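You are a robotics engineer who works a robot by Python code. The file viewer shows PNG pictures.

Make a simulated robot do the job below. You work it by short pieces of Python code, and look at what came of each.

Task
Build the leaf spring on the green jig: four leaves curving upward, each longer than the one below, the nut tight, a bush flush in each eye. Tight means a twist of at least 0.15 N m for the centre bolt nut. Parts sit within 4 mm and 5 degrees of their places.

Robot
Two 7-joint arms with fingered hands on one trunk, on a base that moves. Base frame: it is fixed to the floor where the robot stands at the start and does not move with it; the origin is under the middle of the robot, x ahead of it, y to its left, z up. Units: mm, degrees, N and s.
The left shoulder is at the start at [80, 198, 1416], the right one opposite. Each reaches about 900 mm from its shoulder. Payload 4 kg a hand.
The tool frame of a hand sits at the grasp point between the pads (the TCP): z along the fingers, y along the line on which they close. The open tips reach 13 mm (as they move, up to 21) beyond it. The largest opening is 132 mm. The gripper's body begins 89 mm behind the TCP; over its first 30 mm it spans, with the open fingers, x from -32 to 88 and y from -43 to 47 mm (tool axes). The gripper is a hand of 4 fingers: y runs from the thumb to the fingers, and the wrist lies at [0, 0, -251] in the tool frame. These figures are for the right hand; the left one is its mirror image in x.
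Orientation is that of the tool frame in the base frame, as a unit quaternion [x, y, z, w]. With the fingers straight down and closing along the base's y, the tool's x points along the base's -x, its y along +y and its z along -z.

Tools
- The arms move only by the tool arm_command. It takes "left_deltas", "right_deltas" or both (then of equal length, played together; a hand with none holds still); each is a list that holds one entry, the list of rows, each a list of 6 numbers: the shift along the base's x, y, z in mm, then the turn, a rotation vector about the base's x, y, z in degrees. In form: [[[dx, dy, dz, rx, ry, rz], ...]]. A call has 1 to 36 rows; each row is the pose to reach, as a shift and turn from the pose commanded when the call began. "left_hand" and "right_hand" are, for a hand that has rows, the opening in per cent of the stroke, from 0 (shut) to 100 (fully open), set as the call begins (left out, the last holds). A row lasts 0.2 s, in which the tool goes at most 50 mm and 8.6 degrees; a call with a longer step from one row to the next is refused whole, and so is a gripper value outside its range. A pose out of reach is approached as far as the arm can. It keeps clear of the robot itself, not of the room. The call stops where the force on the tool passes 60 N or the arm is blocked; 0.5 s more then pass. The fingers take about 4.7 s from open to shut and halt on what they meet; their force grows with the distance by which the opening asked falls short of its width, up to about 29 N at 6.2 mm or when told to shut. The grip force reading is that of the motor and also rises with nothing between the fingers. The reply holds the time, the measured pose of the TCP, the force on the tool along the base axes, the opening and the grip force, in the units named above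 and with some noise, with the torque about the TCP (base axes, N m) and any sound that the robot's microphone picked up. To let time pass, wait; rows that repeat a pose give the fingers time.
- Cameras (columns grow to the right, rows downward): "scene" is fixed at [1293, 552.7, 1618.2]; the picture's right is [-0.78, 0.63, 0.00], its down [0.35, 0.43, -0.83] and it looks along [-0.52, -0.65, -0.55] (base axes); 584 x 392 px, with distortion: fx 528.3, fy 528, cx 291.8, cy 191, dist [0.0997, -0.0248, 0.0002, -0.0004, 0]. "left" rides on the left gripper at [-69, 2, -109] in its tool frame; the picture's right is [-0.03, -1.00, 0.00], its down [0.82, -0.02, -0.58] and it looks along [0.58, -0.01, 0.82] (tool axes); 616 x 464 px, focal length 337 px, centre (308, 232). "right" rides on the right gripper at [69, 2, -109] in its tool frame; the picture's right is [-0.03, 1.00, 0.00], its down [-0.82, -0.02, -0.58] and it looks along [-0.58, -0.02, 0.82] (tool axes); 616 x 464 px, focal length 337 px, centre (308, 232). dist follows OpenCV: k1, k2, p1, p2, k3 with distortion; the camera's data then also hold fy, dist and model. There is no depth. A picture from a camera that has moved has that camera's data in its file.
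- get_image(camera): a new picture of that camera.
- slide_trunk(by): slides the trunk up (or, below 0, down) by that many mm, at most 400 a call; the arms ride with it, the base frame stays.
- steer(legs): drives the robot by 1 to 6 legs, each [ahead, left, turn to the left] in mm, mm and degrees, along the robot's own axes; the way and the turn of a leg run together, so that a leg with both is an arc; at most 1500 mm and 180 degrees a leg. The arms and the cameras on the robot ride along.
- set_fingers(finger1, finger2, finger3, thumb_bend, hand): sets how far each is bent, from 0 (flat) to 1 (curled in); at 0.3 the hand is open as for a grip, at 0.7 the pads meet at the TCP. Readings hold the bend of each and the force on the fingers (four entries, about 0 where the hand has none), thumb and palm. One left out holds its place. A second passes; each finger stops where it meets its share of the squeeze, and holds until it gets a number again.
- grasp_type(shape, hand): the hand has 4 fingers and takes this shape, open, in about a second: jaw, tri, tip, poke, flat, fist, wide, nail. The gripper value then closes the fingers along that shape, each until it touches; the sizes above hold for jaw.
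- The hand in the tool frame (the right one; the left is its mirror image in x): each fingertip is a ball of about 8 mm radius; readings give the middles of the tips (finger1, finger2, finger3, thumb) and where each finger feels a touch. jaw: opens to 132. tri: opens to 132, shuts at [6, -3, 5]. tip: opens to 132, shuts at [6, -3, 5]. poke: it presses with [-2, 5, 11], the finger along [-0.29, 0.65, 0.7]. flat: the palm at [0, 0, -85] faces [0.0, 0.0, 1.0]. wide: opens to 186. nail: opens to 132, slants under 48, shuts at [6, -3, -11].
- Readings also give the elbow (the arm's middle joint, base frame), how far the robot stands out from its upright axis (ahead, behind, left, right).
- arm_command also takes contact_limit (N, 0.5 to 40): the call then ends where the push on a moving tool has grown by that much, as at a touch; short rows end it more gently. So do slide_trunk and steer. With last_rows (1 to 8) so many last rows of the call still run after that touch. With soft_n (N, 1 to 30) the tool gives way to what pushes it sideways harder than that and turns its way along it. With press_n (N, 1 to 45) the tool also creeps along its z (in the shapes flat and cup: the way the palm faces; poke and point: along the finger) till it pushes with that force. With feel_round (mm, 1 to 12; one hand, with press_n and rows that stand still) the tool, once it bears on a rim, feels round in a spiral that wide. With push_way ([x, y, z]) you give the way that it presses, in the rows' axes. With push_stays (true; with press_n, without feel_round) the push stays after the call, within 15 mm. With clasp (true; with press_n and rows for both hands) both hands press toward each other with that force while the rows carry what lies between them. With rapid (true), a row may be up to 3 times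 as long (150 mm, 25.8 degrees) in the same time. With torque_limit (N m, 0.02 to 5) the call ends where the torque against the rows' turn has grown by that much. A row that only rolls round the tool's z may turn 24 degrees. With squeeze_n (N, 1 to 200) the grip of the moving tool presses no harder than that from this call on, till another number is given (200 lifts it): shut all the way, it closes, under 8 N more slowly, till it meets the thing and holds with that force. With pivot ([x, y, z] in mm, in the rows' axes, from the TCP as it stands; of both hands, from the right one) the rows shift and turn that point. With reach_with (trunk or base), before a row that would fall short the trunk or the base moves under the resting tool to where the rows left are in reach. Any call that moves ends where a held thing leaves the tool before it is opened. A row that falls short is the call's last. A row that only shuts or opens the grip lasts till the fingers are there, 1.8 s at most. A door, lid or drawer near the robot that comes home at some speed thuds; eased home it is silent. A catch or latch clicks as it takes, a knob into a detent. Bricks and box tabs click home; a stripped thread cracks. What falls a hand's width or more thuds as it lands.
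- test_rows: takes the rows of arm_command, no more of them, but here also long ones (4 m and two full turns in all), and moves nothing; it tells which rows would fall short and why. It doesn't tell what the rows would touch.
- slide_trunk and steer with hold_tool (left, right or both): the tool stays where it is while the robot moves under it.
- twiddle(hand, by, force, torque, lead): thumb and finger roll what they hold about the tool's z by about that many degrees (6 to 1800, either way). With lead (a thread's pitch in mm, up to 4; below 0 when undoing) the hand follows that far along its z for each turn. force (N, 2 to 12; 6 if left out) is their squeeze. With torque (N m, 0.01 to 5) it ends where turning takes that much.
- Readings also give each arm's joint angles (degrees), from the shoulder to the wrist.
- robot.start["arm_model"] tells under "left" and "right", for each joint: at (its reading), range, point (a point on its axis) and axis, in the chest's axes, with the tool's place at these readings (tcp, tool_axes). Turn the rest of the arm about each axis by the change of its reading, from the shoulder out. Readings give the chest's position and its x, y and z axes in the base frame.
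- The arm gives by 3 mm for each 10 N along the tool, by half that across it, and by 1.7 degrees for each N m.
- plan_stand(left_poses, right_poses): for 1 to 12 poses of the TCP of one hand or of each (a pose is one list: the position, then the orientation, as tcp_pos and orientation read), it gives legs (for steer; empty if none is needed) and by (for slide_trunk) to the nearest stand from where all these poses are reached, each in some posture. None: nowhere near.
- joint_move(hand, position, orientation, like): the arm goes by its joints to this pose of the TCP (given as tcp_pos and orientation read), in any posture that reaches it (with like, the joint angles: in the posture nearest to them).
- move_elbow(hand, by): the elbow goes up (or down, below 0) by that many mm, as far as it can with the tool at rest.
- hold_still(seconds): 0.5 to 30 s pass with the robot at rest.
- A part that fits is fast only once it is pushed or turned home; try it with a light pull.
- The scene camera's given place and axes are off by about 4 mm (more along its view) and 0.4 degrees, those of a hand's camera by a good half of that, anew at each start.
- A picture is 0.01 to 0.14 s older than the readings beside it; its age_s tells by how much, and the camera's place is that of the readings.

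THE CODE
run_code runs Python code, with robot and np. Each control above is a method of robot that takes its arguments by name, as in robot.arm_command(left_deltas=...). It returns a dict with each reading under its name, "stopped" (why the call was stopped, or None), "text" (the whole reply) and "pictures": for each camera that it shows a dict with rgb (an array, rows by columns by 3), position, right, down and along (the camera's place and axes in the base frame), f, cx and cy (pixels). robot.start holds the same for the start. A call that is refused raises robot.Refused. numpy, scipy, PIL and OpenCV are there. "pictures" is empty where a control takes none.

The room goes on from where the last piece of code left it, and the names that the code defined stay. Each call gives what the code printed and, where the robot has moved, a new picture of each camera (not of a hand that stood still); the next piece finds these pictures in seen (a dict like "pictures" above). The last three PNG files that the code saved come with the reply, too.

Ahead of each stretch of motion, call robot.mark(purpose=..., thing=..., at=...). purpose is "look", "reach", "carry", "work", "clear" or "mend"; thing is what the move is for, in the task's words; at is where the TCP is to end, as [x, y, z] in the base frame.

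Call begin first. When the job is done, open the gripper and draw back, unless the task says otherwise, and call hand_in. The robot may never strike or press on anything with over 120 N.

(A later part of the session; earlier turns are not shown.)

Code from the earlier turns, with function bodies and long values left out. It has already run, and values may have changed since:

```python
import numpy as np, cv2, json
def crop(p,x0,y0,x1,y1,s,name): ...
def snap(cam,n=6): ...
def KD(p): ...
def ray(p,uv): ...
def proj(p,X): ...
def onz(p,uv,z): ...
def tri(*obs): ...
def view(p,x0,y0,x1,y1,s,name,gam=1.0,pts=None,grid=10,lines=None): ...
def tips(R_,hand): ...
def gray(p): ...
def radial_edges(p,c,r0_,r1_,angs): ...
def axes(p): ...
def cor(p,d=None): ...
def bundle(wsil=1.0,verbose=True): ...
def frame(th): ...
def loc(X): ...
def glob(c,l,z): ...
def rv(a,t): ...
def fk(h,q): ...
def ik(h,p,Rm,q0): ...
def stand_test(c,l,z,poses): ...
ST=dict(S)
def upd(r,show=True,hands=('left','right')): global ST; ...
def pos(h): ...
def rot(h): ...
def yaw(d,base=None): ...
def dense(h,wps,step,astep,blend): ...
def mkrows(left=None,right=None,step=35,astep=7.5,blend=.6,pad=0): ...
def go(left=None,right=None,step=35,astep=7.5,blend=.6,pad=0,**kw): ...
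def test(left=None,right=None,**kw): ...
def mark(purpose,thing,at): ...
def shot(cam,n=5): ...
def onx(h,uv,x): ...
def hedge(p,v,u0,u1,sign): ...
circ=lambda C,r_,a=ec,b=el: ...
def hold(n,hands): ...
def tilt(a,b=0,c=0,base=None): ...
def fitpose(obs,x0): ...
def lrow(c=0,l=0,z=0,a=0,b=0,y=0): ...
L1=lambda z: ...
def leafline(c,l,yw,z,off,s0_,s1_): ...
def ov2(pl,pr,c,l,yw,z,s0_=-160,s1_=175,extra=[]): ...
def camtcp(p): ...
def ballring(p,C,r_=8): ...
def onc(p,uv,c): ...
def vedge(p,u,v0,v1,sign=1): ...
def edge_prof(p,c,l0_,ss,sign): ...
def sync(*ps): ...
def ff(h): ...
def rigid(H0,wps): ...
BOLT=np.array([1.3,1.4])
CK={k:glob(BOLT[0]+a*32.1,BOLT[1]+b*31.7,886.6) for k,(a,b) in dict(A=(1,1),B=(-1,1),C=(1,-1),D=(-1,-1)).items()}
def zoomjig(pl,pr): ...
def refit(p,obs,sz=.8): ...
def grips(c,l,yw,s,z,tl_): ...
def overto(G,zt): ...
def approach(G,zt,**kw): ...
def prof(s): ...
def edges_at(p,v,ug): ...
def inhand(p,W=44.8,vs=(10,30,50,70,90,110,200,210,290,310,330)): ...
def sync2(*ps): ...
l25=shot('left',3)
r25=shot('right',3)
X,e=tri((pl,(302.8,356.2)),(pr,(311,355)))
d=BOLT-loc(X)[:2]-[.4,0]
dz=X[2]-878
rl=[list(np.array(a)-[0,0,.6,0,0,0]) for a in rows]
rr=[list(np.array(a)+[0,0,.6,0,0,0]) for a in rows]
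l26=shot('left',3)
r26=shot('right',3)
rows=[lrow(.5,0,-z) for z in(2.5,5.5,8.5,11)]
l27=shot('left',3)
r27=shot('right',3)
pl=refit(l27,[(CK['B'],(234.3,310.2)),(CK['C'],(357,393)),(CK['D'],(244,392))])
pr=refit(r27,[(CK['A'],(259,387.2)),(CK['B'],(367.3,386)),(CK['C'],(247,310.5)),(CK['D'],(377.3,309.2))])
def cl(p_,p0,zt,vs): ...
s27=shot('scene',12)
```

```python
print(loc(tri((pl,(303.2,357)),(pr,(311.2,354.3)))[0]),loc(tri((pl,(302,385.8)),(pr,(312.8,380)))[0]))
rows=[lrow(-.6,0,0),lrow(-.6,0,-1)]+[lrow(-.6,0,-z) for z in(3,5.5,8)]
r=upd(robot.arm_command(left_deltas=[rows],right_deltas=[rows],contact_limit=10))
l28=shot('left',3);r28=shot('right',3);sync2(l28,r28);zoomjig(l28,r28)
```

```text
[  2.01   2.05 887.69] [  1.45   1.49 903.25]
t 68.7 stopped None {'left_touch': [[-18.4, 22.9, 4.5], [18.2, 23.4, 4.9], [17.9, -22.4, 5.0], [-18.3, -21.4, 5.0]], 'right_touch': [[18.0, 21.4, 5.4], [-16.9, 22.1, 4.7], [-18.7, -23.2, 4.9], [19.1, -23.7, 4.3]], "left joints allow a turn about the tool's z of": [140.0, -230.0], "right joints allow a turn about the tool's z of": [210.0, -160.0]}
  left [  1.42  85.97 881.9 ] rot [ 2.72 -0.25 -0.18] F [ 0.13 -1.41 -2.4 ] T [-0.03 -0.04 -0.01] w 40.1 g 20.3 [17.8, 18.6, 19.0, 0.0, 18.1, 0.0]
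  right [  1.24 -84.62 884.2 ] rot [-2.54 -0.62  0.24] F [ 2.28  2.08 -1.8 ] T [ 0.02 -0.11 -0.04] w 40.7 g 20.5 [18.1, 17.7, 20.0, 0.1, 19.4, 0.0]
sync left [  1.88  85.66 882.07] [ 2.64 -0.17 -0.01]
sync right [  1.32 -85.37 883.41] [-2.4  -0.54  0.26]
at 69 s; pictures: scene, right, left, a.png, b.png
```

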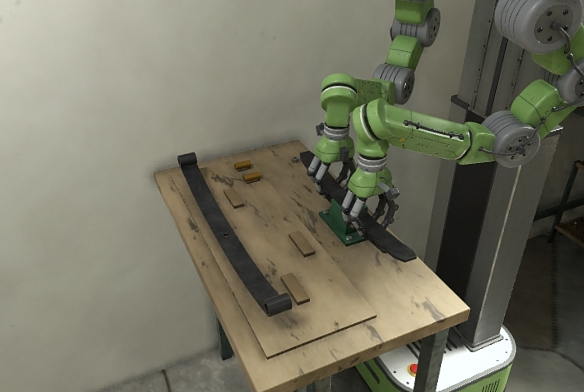

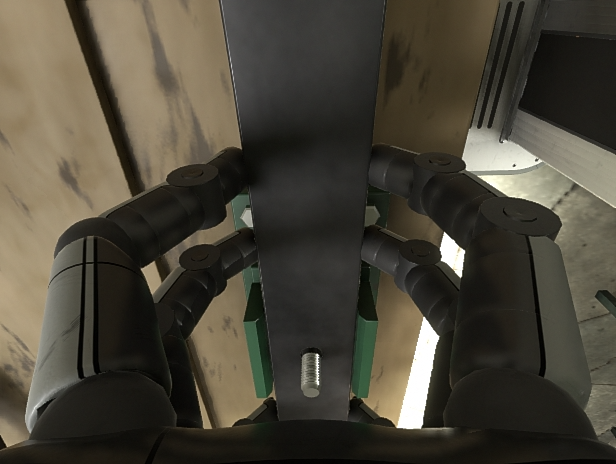

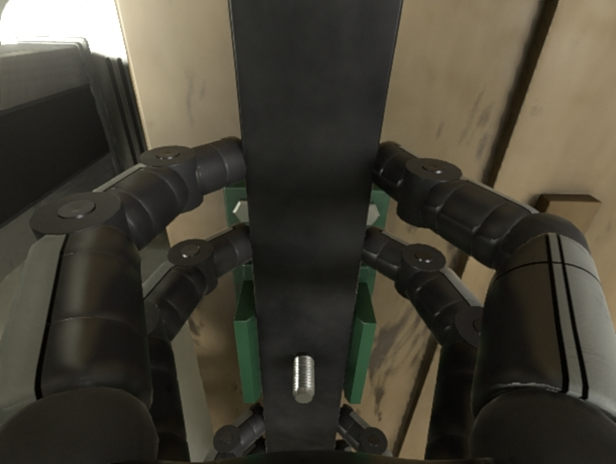

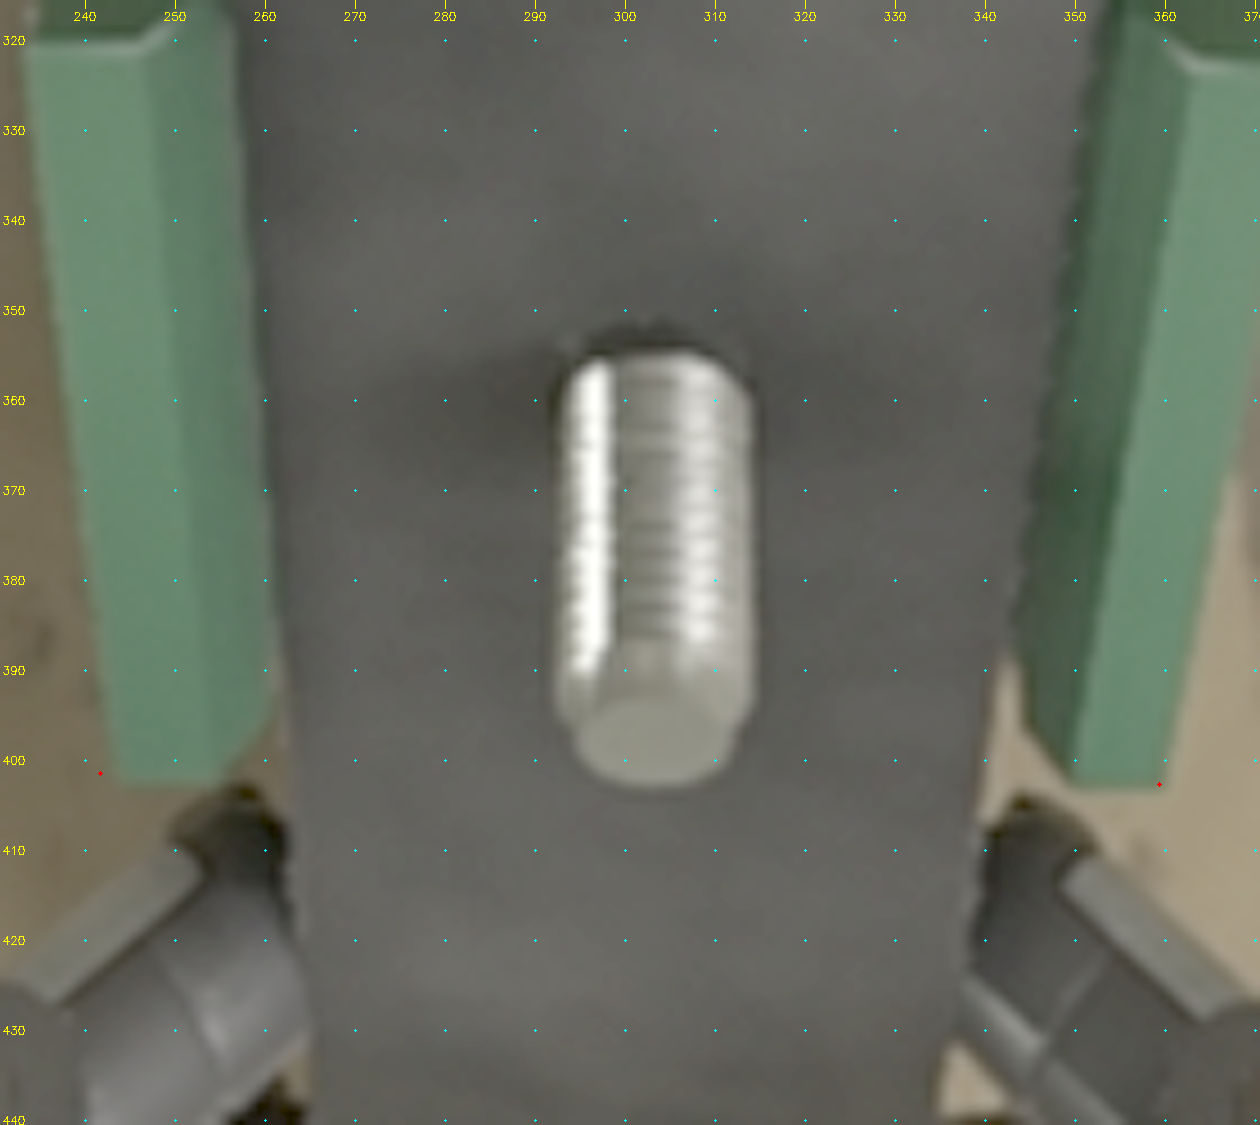

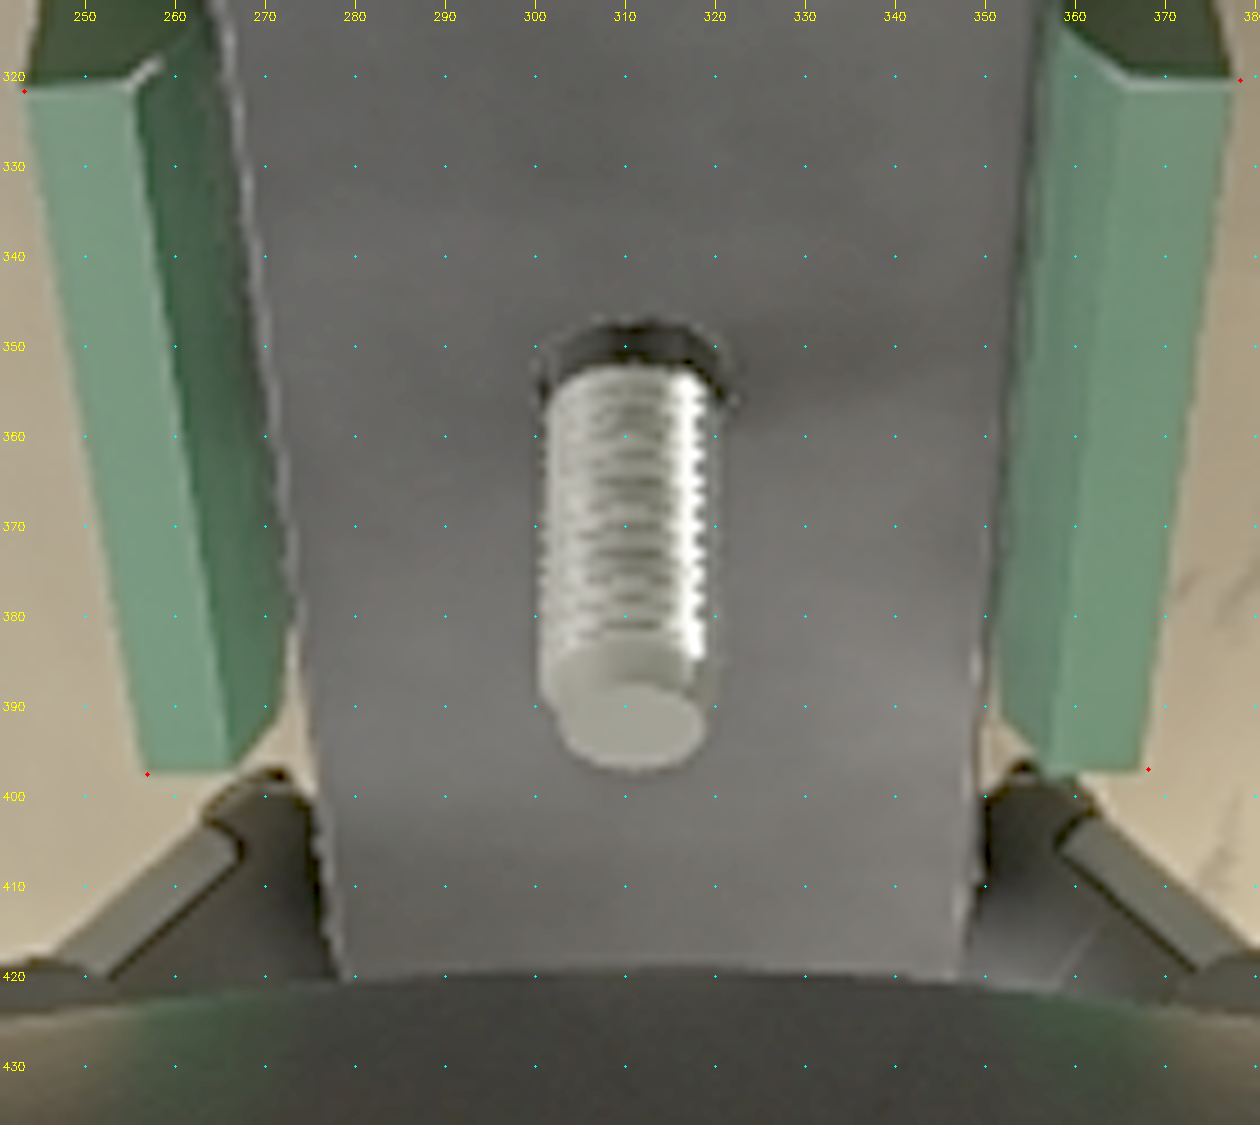

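```python
mark('clear','third leaf',pos('right'))
r=upd(robot.arm_command(**hold(3,['left','right']),left_hand=42,right_hand=42))
l29=shot('left',3);r29=shot('right',3);sync2(l29,r29);zoomjig(l29,r29)
G=grips(292.6,-61.6,-.15,90,847,2.8)
print(robot.test_rows(**mkrows(**overto(G,920),step=28))['text'])
```

```text
t 71.7 stopped None {'left_mean force': [-0.18, -0.39, 0.16], 'right_mean force': [0.3, 0.24, -1.14], "left joints allow a turn about the tool's z of": [140.0, -230.0], "right joints allow a turn about the tool's z of": [210.0, -150.0]}
  left [  0.29  87.24 881.5 ] rot [ 2.7  -0.09 -0.09] F [-0.32 -0.38 -0.3 ] T [ 0.01 -0.02 -0.05] w 55.9 g 0.1 [0.0, 0.0, 0.0, 0.1, 0.1, 0.1]
  right [  0.27 -85.26 884.6 ] rot [-2.47 -0.53  0.24] F [ 0.25  0.68 -0.2 ] T [ 0.   -0.01  0.01] w 55.6 g 0.0 [0.1, 0.0, 0.0, 0.0, 0.1, 0.0]
sync left [  1.18  87.06 881.92] [ 2.64 -0.09  0.03]
sync right [  0.42 -85.94 883.89] [-2.35 -0.46  0.24]
every row is in reach
left fingertips at the last pose, as now bent (base frame): [[805.0, -194.0, 853.0], [796.0, -229.0, 852.0], [866.0, -245.0, 852.0], [875.0, -210.0, 853.0]]
right fingertips at the last pose, as now bent (base frame): [[756.0, -403.0, 852.0], [763.0, -368.0, 850.0], [834.0, -384.0, 850.0], [825.0, -420.0, 852.0]]
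at 72 s; pictures: scene, right, left, a.png, b.png
```

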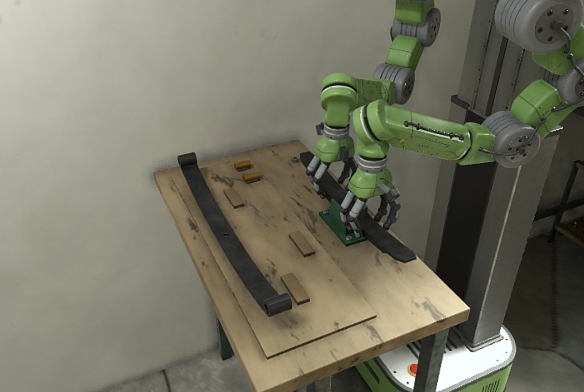

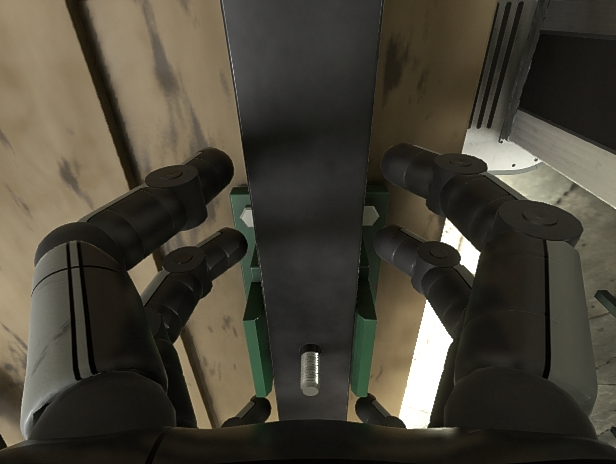

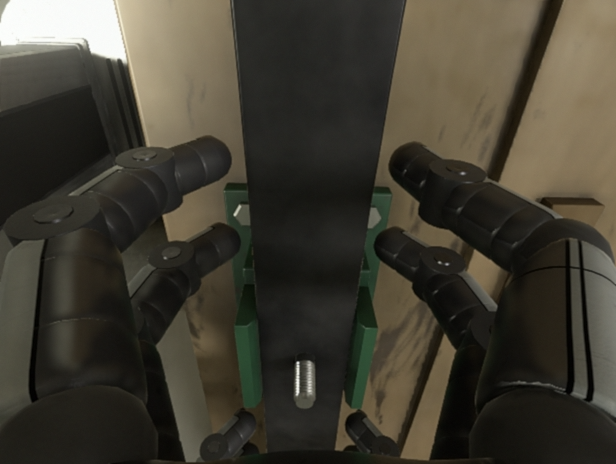

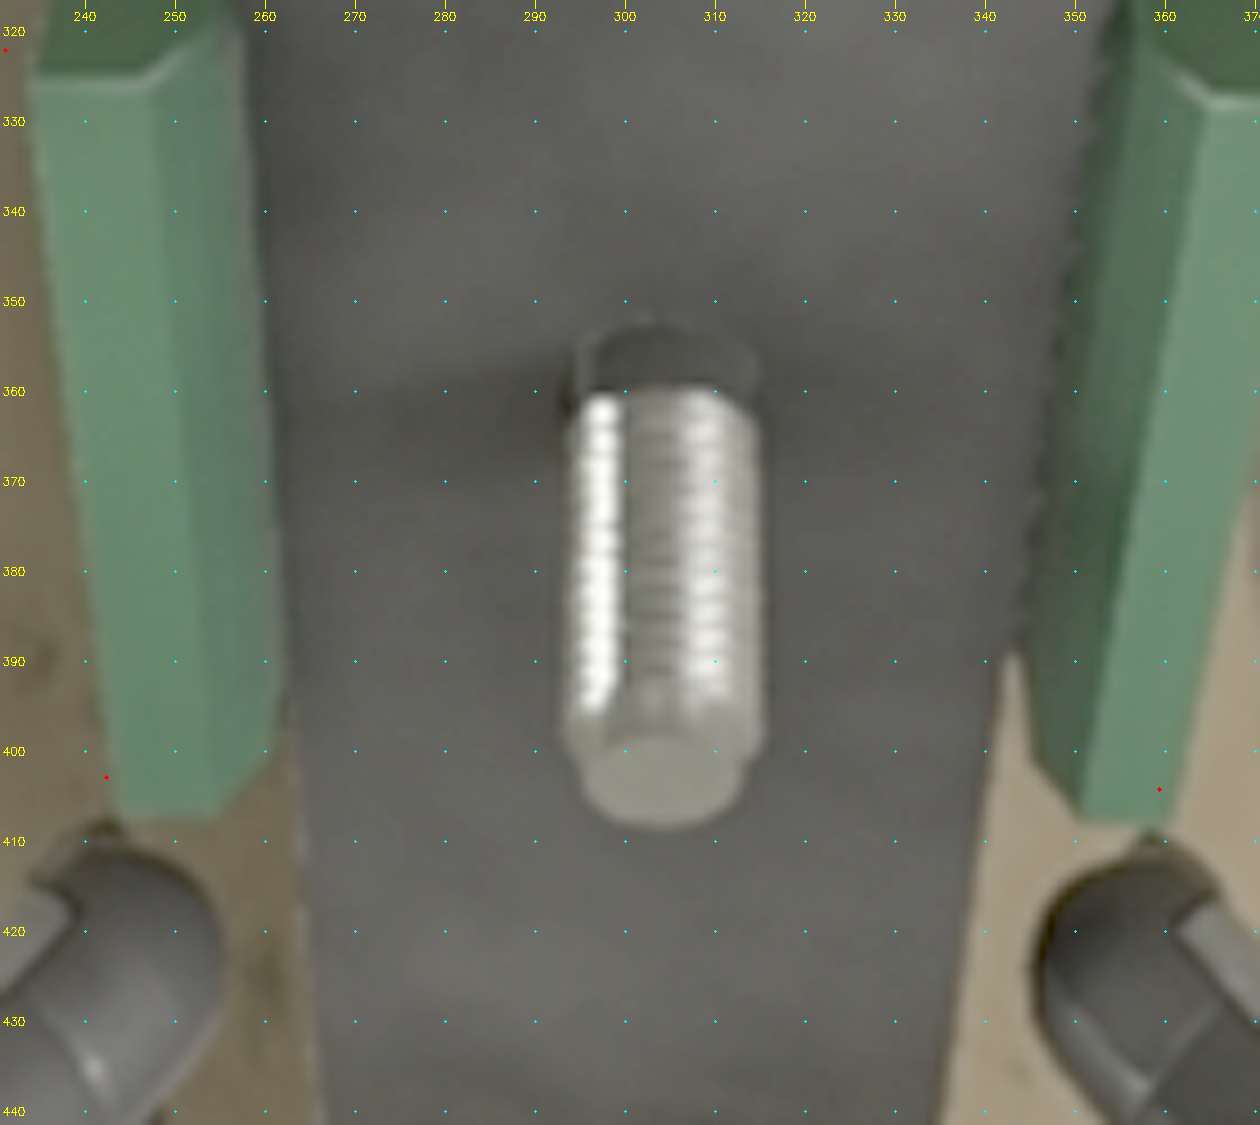

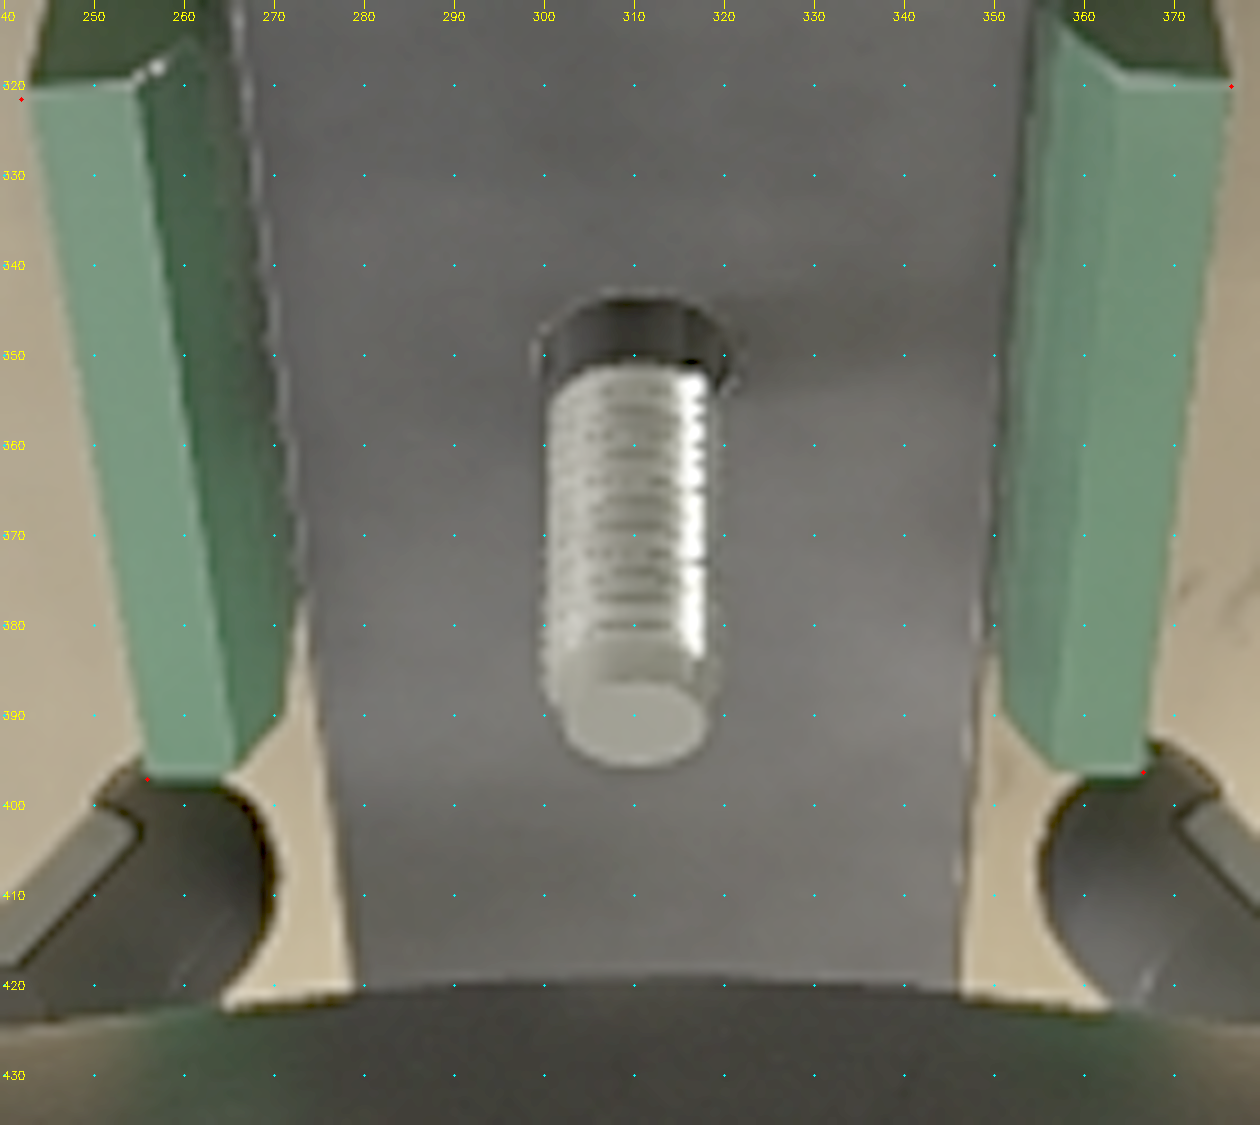

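```python
G=grips(292.6,-61.6,-.15,90,846.5,2.8)
mark('reach','main leaf',G['right'][0])
r=approach(G,920)
l30=shot('left',3);r30=shot('right',3);sync2(l30,r30);inhand(l30);inhand(r30)
ov2(l30,r30,292.6,-61.6,-.15,843.8)
print(ST['left_joint angles'],ST['right_joint angles'])
```

```text
every row is in reach
left fingertips at the last pose, as now bent (base frame): [[805.0, -194.0, 841.0], [796.0, -229.0, 839.0], [866.0, -245.0, 839.0], [875.0, -210.0, 841.0]]
right fingertips at t
t 76.3 stopped None {"left joints allow a turn about the tool's z of": [150.0, -190.0], "right joints allow a turn about the tool's z of": [190.0, -150.0]}
  left [291.1   27.72 845.  ] rot [ 2.63 -0.18 -0.25] F [-0.34  0.13 -0.4 ] T [0.02 0.01 0.  ] w 56.5 g 0.0 [0.0, 0.0, 0.1, 0.0, 0.0, 0.1]
  right [ 294.08 -149.62  844.  ] rot [-2.97  0.3   0.24] F [-0.27 -0.17  0.8 ] T [-0.01 -0.02 -0.01] w 55.7 g 0.0 [0.0, 0.0, 0.1, 0.0, 0.0, 0.1]
sync left [291.24  28.08 844.8 ] [ 2.76 -0.18 -0.08]
sync right [ 293.79 -150.89  843.58] [-2.98  0.3   0.26]
left x [-63. -59. -54. -49. -44. -38.  -6.  -1.  38.  51.  63.] 
   y [-0.7 -0.9 -0.9 -0.8 -0.9 -0.9 -1.4 -1.4 -1.2 -1.2 -1.2] 
   z [-1.3 -1.7 -1.  -0.7 -0.3 -0.3  0.1  0.4 -1.8 -1.6 -2.6]
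right x [ 68.  63.  58.  53.  47.  41.   6.   4. -40. -53. -55.] 
   y [0.5 0.4 0.5 0.4 0.7 0.7 0.4 0.5 0.8 0.5 2.7] 
   z [ -3.3  -3.7  -3.2  -3.2  -1.4  -1.    0.9  -2.   -1.2  -1.6 -11.8]
[-13.7, 45.4, 13.2, 28.8, 143.7, 106.1, -20.1] [-10.2, 42.8, 17.4, 27.0, 143.4, 106.5, -23.5]
at 76 s; pictures: scene, right, left, a.png, b.png
```

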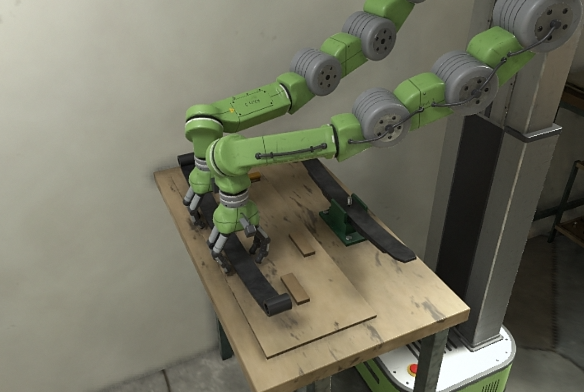

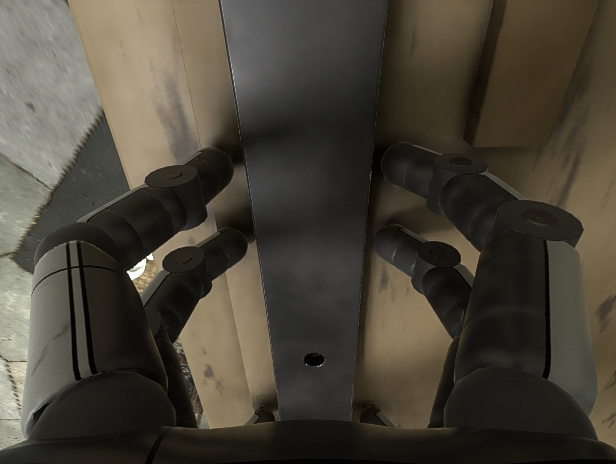

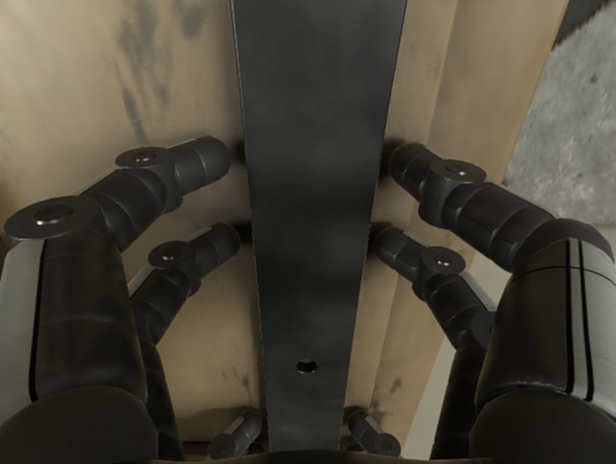

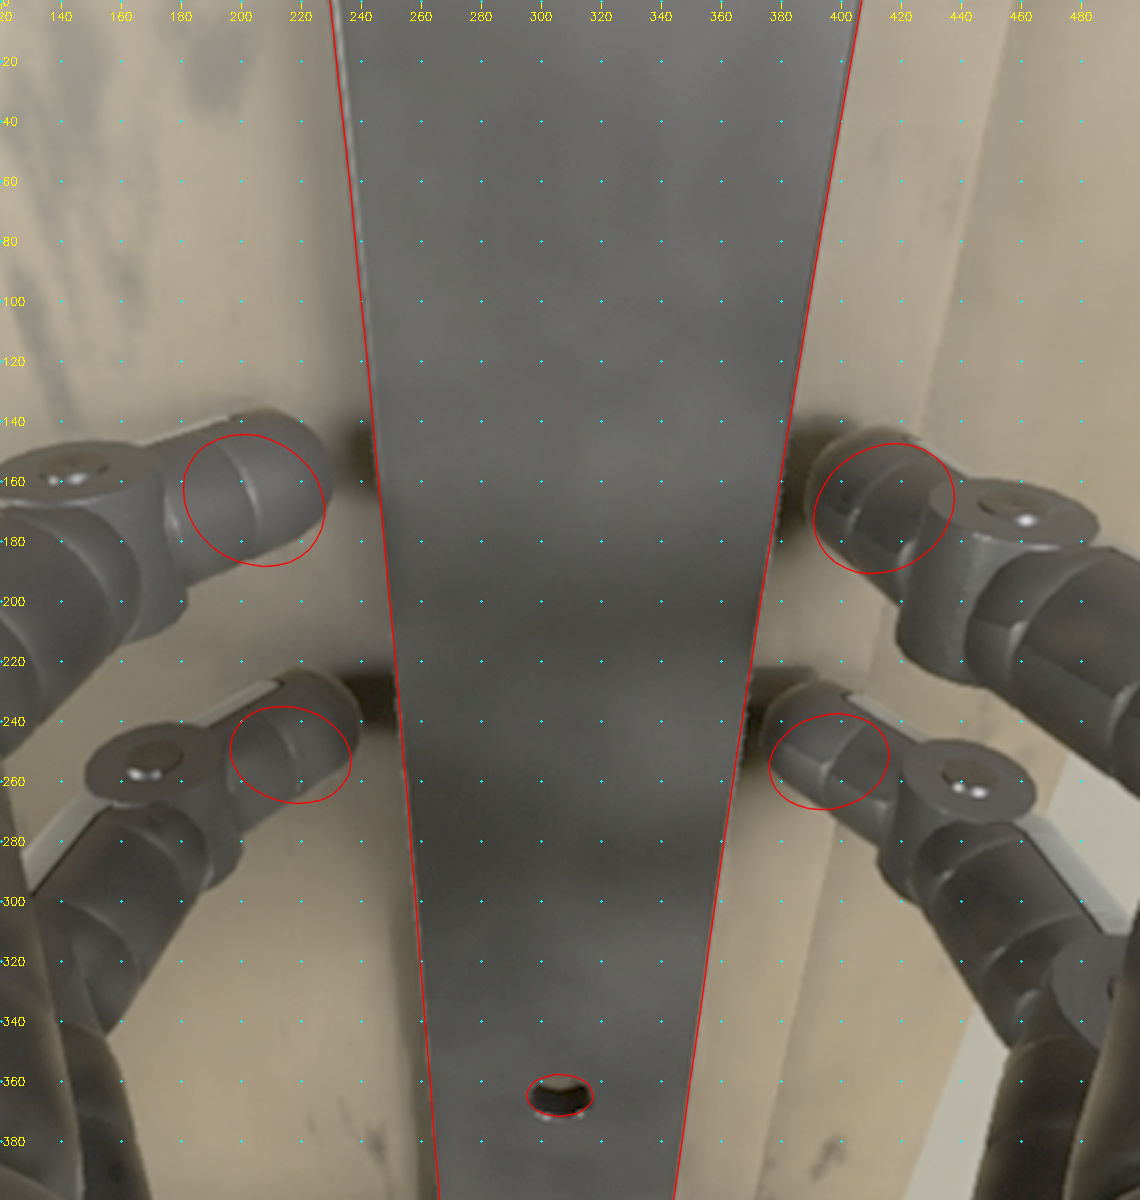

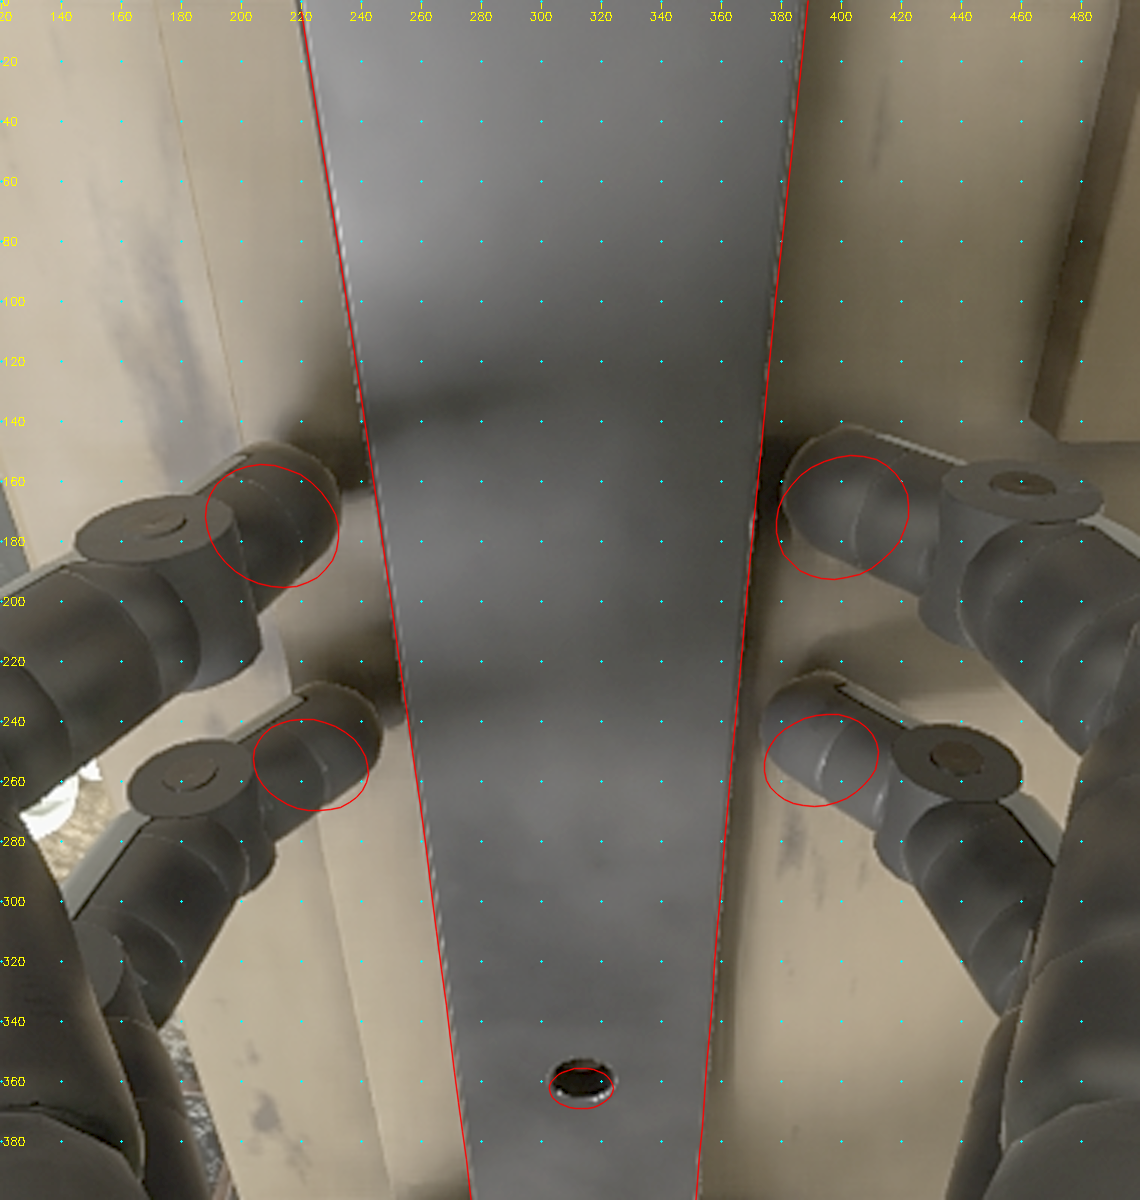

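```python
r=upd(robot.arm_command(left_deltas=[[lrow(.9,0,.9)]*5],right_deltas=[[lrow(-.4,0,1.2)]*5],left_hand=26,right_hand=26,squeeze_n=23))
l31=shot('left',2);r31=shot('right',2);inhand(l31);inhand(r31)
assert r['stopped'] is None and min(ff('left').min(),ff('right').min())>10
mark('carry','main leaf',glob(1.3,-89,888))
rows=[lrow(z=z) for z in(3,9,16,22,25)]
r=upd(robot.arm_command(left_deltas=[rows],right_deltas=[rows]))
l32=shot('left',2);r32=shot('right',2);inhand(l32);inhand(r32);sync2(l32,r32)
```

```text
t 77.8 stopped None {'left_mean force': [-0.17, 0.47, -0.08], 'left_touch': [[-18.0, 23.2, 5.5], [18.9, 23.6, 5.2], [18.3, -21.8, 4.5], [-17.7, -21.4, 4.8]], 'right_mean force': [0.44, -0.68, -1.41], 'right_touch': [[17.9, 23.1, -22.3], [-19.1, 22.9, -16.3], [-18.7, -21.8, -16.6], [18.4, -21.6, -21.7]], "left joints allow a turn about the tool's z of": [150.0, -190.0], "right joints allow a turn about the tool's z of": [190.0, -150.0]}
  left [292.16  27.15 841.9 ] rot [ 2.49  0.37 -0.09] F [-0.3   1.26 -1.8 ] T [-0.12  0.05  0.  ] w 40.3 g 23.3 [19.8, 22.2, 20.8, 0.0, 20.7, 0.0]
  right [ 292.73 -151.28  840.5 ] rot [-2.85  0.64  0.33] F [ 0.01 -1.33 -2.7 ] T [-0.03 -0.02  0.1 ] w 18.9 g 5.8 [1.8, 5.0, 3.0, 0.1, 3.7, 0.1]
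left x [-63. -58. -53. -48. -42. -36.  -4.   0.  34.  45.  58.] 
   y [ 0.2  0.2  0.1  0.2  0.1  0.2 -0.1  0.1  0.4  0.4  0.5] 
   z [ 9.2  8.2  8.4  8.2  7.7  7.   2.7  2.8 -5.2 -6.5 -7.2]
right x [ 67.  63.  56.  53.  47.  42.   2.   3. -37. -31. -44.] 
   y [ 4.7 -0.5  3.4  0.1  4.8 -1.8  2.4 -3.8 -3.9  0.9  1. ] 
   z [  2.7   1.9  13.   -1.6  -0.2  -4.9   9.1  -0.9  -4.4 -20.9 -20.6]
Traceback (most recent call last):
  File "code55", line 4, in <module>
    assert r['stopped'] is None and min(ff('left').min(),ff('right').min())>10
           ^^^^^^^^^^^^^^^^^^^^^^^^^^^^^^^^^^^^^^^^^^^^^^^^^^^^^^^^^^^^^^^^^^^
AssertionError
at 78 s; pictures: scene, right, left
```

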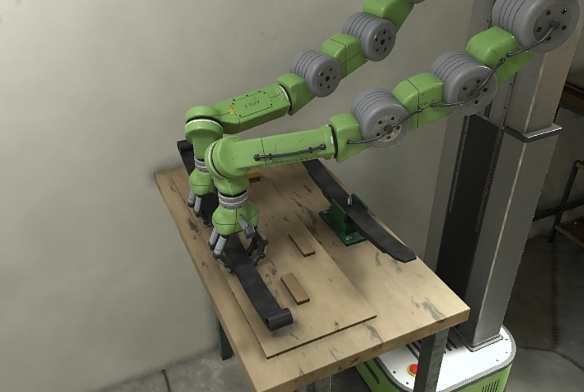

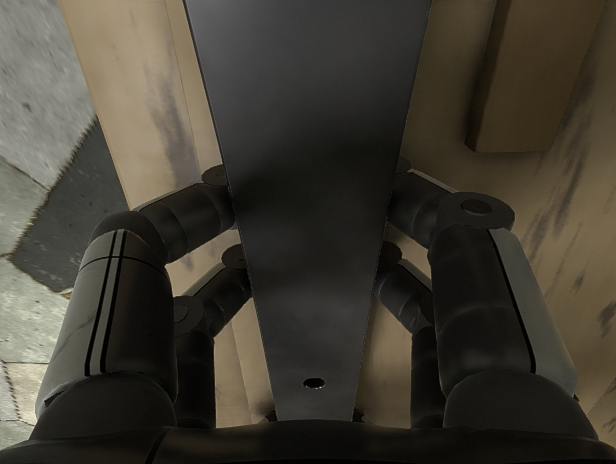

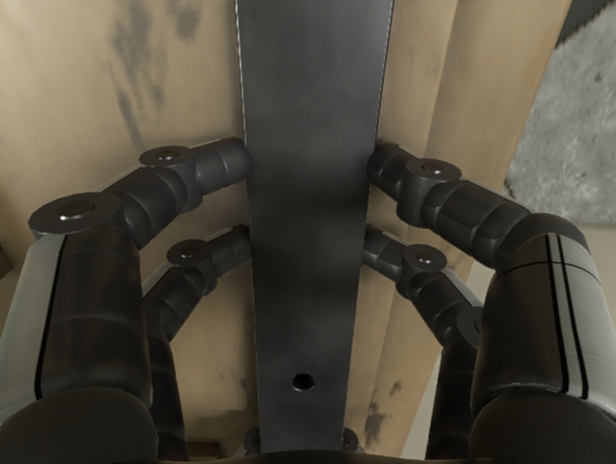

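```python
print(ST['trunk travel left (down, up)'],ST['chest position'],ST['right_fingertips'])
mark('mend','main leaf',pos('right')+[0,0,5])
r=upd(robot.arm_command(left_deltas=[[lrow(0,0,min(4,.7*k)) for k in range(1,10)]],right_deltas=[[lrow(0,0,min(5,.8*k)) for k in range(1,10)]],left_hand=38,right_hand=38))
l32=shot('left',3);r32=shot('right',3);inhand(l32);inhand(r32);sync2(l32,r32);print(ST['trunk travel left (down, up)'],ST['chest position'])
```

```text
[-730.0, 110.0] [189.6, -141.7, 1322.7] [[17.7, 7.7, 0.9], [-18.8, 9.4, 0.3], [-18.3, -7.6, 1.3], [19.1, -11.3, 0.7]]
t 81.1 stopped None {'left_mean force': [-0.08, 0.14, -0.13], 'right_mean force': [0.19, 0.6, -0.13], "left joints allow a turn about the tool's z of": [150.0, -190.0], "right joints allow a turn about the tool's z of": [200.0, -150.0]}
  left [292.14  27.66 849.5 ] rot [2.92 0.18 0.08] F [ 0.47  0.63 -0.2 ] T [0.02 0.   0.02] w 50.9 g 0.1 [0.1, 0.0, 0.1, 0.1, 0.0, 0.0]
  right [ 291.92 -151.78  849.6 ] rot [-2.88  0.23  0.24] F [ 0.56 -0.18 -0.3 ] T [-0.01  0.01  0.01] w 50.7 g 0.0 [0.0, 0.0, 0.0, 0.0, 0.0, 0.0]
left x [-63. -59. -54. -48. -42. -36.  -3.   3.  42.  58.  69.] 
   y [1.  1.1 1.  1.  1.  1.1 0.5 0.7 0.6 0.2 0.3] 
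   z [2.7 3.5 3.8 4.4 4.6 4.5 4.5 6.8 2.3 5.  2.1]
right x [ 68.  63.  58.  52.  46.  39.   3.  -1. -44. -58. -73.] 
   y [-1.1 -1.1 -1.  -0.9 -0.8 -0.7 -1.  -0.7 -0.6 -0.5 -0.4] 
   z [1.1 2.1 1.6 3.  4.2 4.2 6.8 4.7 3.  3.1 2.3]
sync left [293.03  27.95 849.7 ] [ 2.76  0.07 -0.08]
sync right [ 292.4  -151.67  848.82] [-2.9   0.23  0.28]
[-730.0, 110.0] [186.6, -140.3, 1322.6]
at 81 s; pictures: scene, right, left
```

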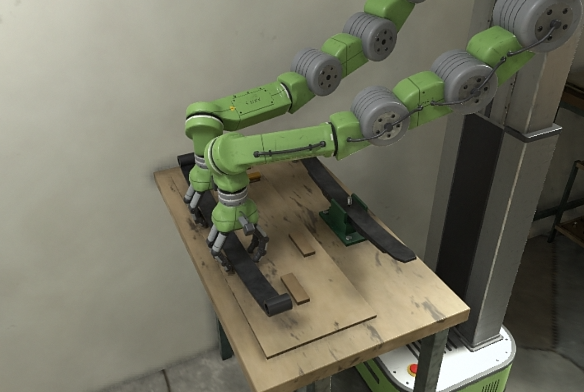

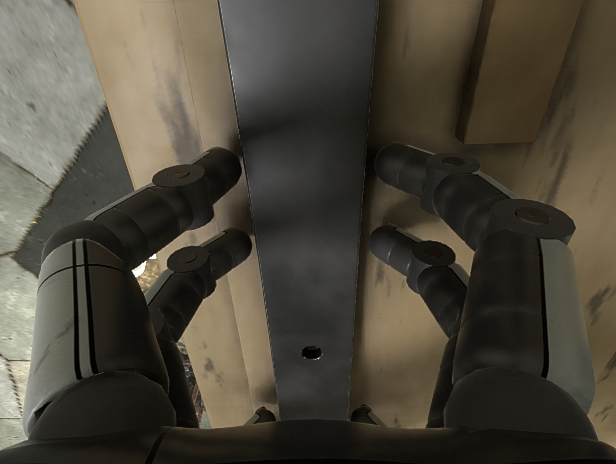

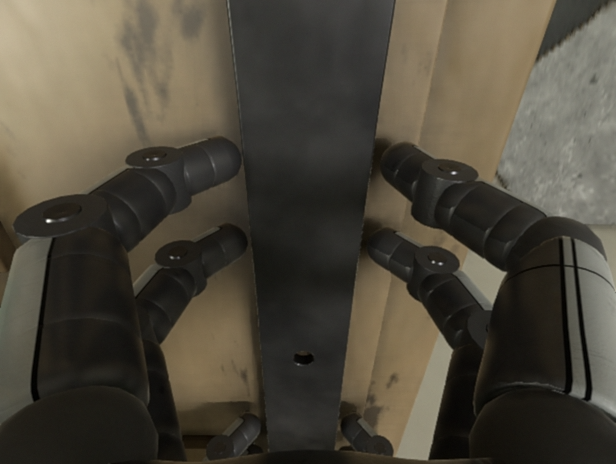

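```python
r=upd(robot.arm_command(left_deltas=[[lrow(-.3,0,-1.4),lrow(-.6,0,-2.3)]],right_deltas=[[lrow(.4,0,-1.5),lrow(.7,0,-2.6)]]))
l33=shot('left',4);r33=shot('right',4);inhand(l33);inhand(r33);sync2(l33,r33)
```

```text
t 81.8 stopped None {"left joints allow a turn about the tool's z of": [150.0, -190.0], "right joints allow a turn about the tool's z of": [200.0, -150.0]}
  left [293.14  27.38 848.1 ] rot [2.92 0.18 0.08] F [-0.19 -0.05 -0.1 ] T [ 0.05 -0.06  0.01] w 50.9 g 0.0 [0.0, 0.1, 0.1, 0.0, 0.1, 0.0]
  right [ 293.87 -150.9   846.4 ] rot [-2.99  0.46  0.16] F [ 0.29 -0.34  0.6 ] T [0.01 0.   0.01] w 50.7 g 0.0 [0.1, 0.0, 0.0, 0.1, 0.0, 0.0]
left x [-63. -59. -54. -48. -43. -37.  -4.   0.  40.  54.  70.] 
   y [1.1 1.1 1.1 1.1 1.  1.  0.4 0.4 0.6 0.5 0. ] 
   z [1.5 2.1 2.4 3.2 3.3 3.3 3.6 3.5 0.6 1.8 2.6]
right x [ 68.  63.  58.  52.  46.  40.   5.   2. -43. -56. -71.] 
   y [-0.  -0.1 -0.   0.   0.2  0.2  0.3  0.3  0.3  0.4  0.4] 
   z [-0.5 -0.9  0.3  0.6  1.4  1.6  2.6  1.4  1.4  0.8  0.4]
sync left [294.12  27.66 848.33] [ 2.79  0.04 -0.07]
sync right [ 293.39 -151.1   847.22] [-2.9   0.37  0.24]
at 82 s; pictures: scene
```

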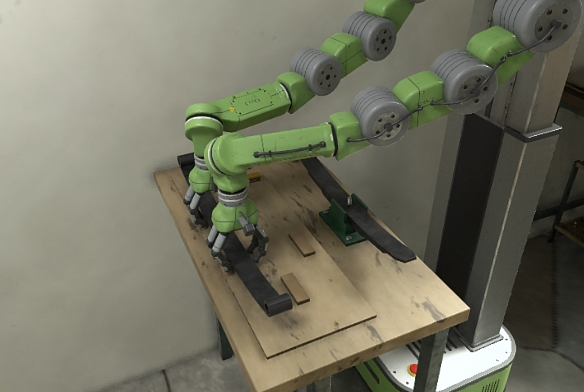

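```python
r=upd(robot.arm_command(left_deltas=[[lrow(-.6,0,-1.2)]*4],right_deltas=[[lrow(0,0,-.4)]*4],left_hand=27,right_hand=27,squeeze_n=20))
l34=shot('left',2);r34=shot('right',2);inhand(l34);inhand(r34)
```

```text
t 83.5 stopped None {'left_mean force': [-0.46, 0.08, -0.05], 'left_touch': [[-18.3, 22.4, 5.2], [17.9, 22.3, 3.9], [18.1, -22.8, 4.2], [-18.5, -22.8, 4.3]], 'right_mean force': [0.71, -0.3, -0.13], 'right_touch': [[18.2, 21.7, 4.9], [-18.5, 22.0, 4.7], [-18.5, -23.4, 5.2], [18.4, -23.3, 4.9]], "left joints allow a turn about the tool's z of": [150.0, -190.0], "right joints allow a turn about the tool's z of": [200.0, -150.0]}
  left [292.51  28.26 846.1 ] rot [2.92 0.18 0.08] F [-0.61 -0.45  0.3 ] T [-0.02  0.01 -0.03] w 41.7 g 20.4 [16.7, 17.5, 16.3, 0.1, 16.9, 0.1]
  right [ 294.03 -152.    845.2 ] rot [-2.99  0.46  0.16] F [ 1.73  0.93 -1.8 ] T [-0.05 -0.02  0.  ] w 40.8 g 19.5 [17.7, 16.5, 17.2, 0.1, 18.4, 0.1]
left x [-63. -59. -54. -49. -43. -37.  -5.   1.  39.  52.  65.] 
   y [-0.1 -0.1 -0.1 -0.2 -0.2 -0.2 -0.7 -0.4 -0.5 -0.5 -0.5] 
   z [-0.6 -0.1  0.4  0.9  1.   1.8  1.6  4.  -1.  -0.2 -1.3]
right x [ 68.  63.  58.  52.  46.  40.   5.   0. -42. -54. -71.] 
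   y [ 0.   0.   0.1  0.1  0.2  0.3 -0.1  0.   0.2  0.3  0.1] 
   z [-1.8 -1.3 -1.1 -0.1  1.1  1.4  3.   3.5  1.1 -0.5  0.3]
at 84 s; pictures: scene, right, left
```

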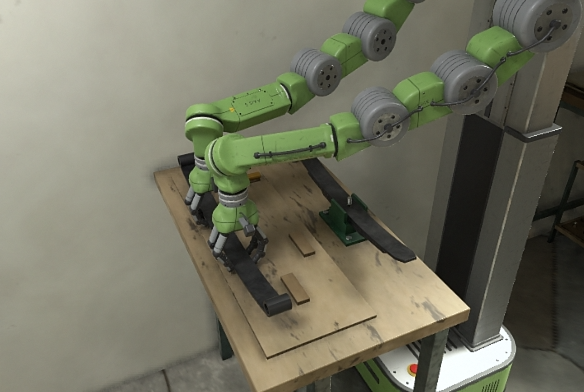

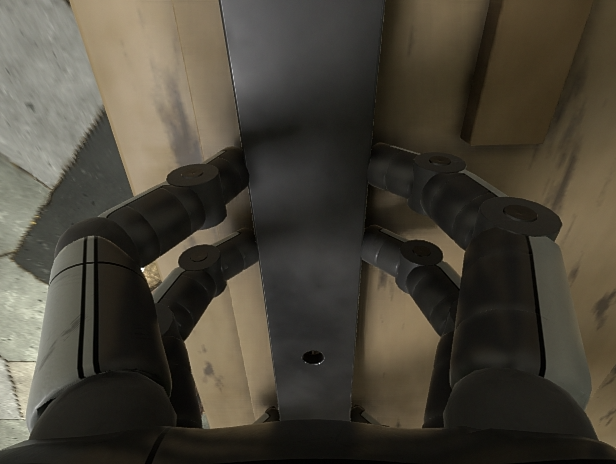

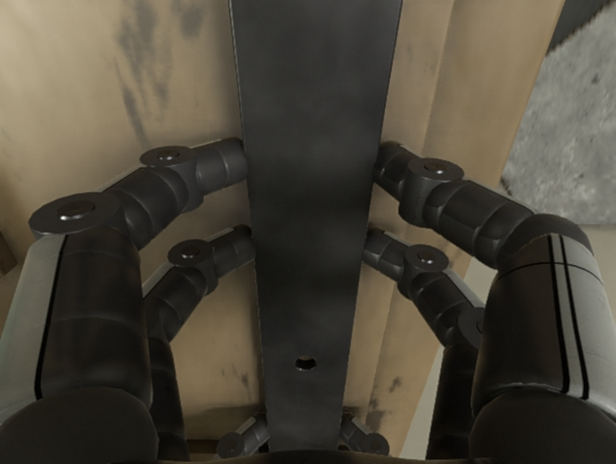

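```python
mark('carry','main leaf',glob(1.3,-89,888))
rows=[lrow(c=-c,z=z) for c,z in((0,3),(0,8),(1,15),(4,22),(8,27),(10,29))]
r=upd(robot.arm_command(left_deltas=[rows],right_deltas=[rows]))
l35=shot('left',2);r35=shot('right',2);inhand(l35);inhand(r35);sync2(l35,r35)
```

```text
t 85.3 stopped None {'left_touch': [[-18.2, 22.5, 3.9], [18.0, 22.3, 4.1], [18.0, -22.8, 4.4], [-18.2, -23.2, 4.2]], 'right_touch': [[17.9, 22.6, 5.2], [-17.9, 22.0, 3.6], [-17.5, -23.1, 4.8], [18.6, -23.2, 4.9]], "left joints allow a turn about the tool's z of": [150.0, -200.0], "right joints allow a turn about the tool's z of": [200.0, -150.0]}
  left [282.49  27.21 873.9 ] rot [2.76 0.16 0.08] F [-0.09  0.8  -9.  ] T [-0.04 -0.02 -0.03] w 42.1 g 19.8 [16.4, 17.4, 16.8, 0.0, 16.8, 0.0]
  right [ 282.98 -151.34  877.3 ] rot [-2.97  0.3   0.24] F [ 0.16 -0.68 -9.5 ] T [-0.04  0.   -0.01] w 40.7 g 20.0 [18.0, 16.4, 16.8, 0.0, 17.9, 0.1]
left x [-63. -59. -54. -49. -43. -37.  -5.  -1.  40.  52.  67.] 
   y [-0.3 -0.3 -0.2 -0.2 -0.2 -0.2 -0.7 -0.8 -1.  -0.6 -0.6] 
   z [ 0.7  1.2  1.1  1.4  1.8  1.6  1.9  1.7  0.9 -0.1 -0.1]
right x [ 68.  63.  58.  53.  47.  40.   6.   1. -42. -56. -70.] 
   y [0.2 0.2 0.2 0.2 0.2 0.4 0.3 0.3 0.4 0.3 0.3] 
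   z [-2.1 -2.1 -1.5 -0.7 -0.3  0.8  0.8  2.5  0.9  0.9 -0.2]
sync left [282.8   27.74 874.41] [ 2.75  0.14 -0.24]
sync right [ 283.96 -151.09  876.91] [-3.01  0.41  0.18]
at 85 s; pictures: scene, right, left
```

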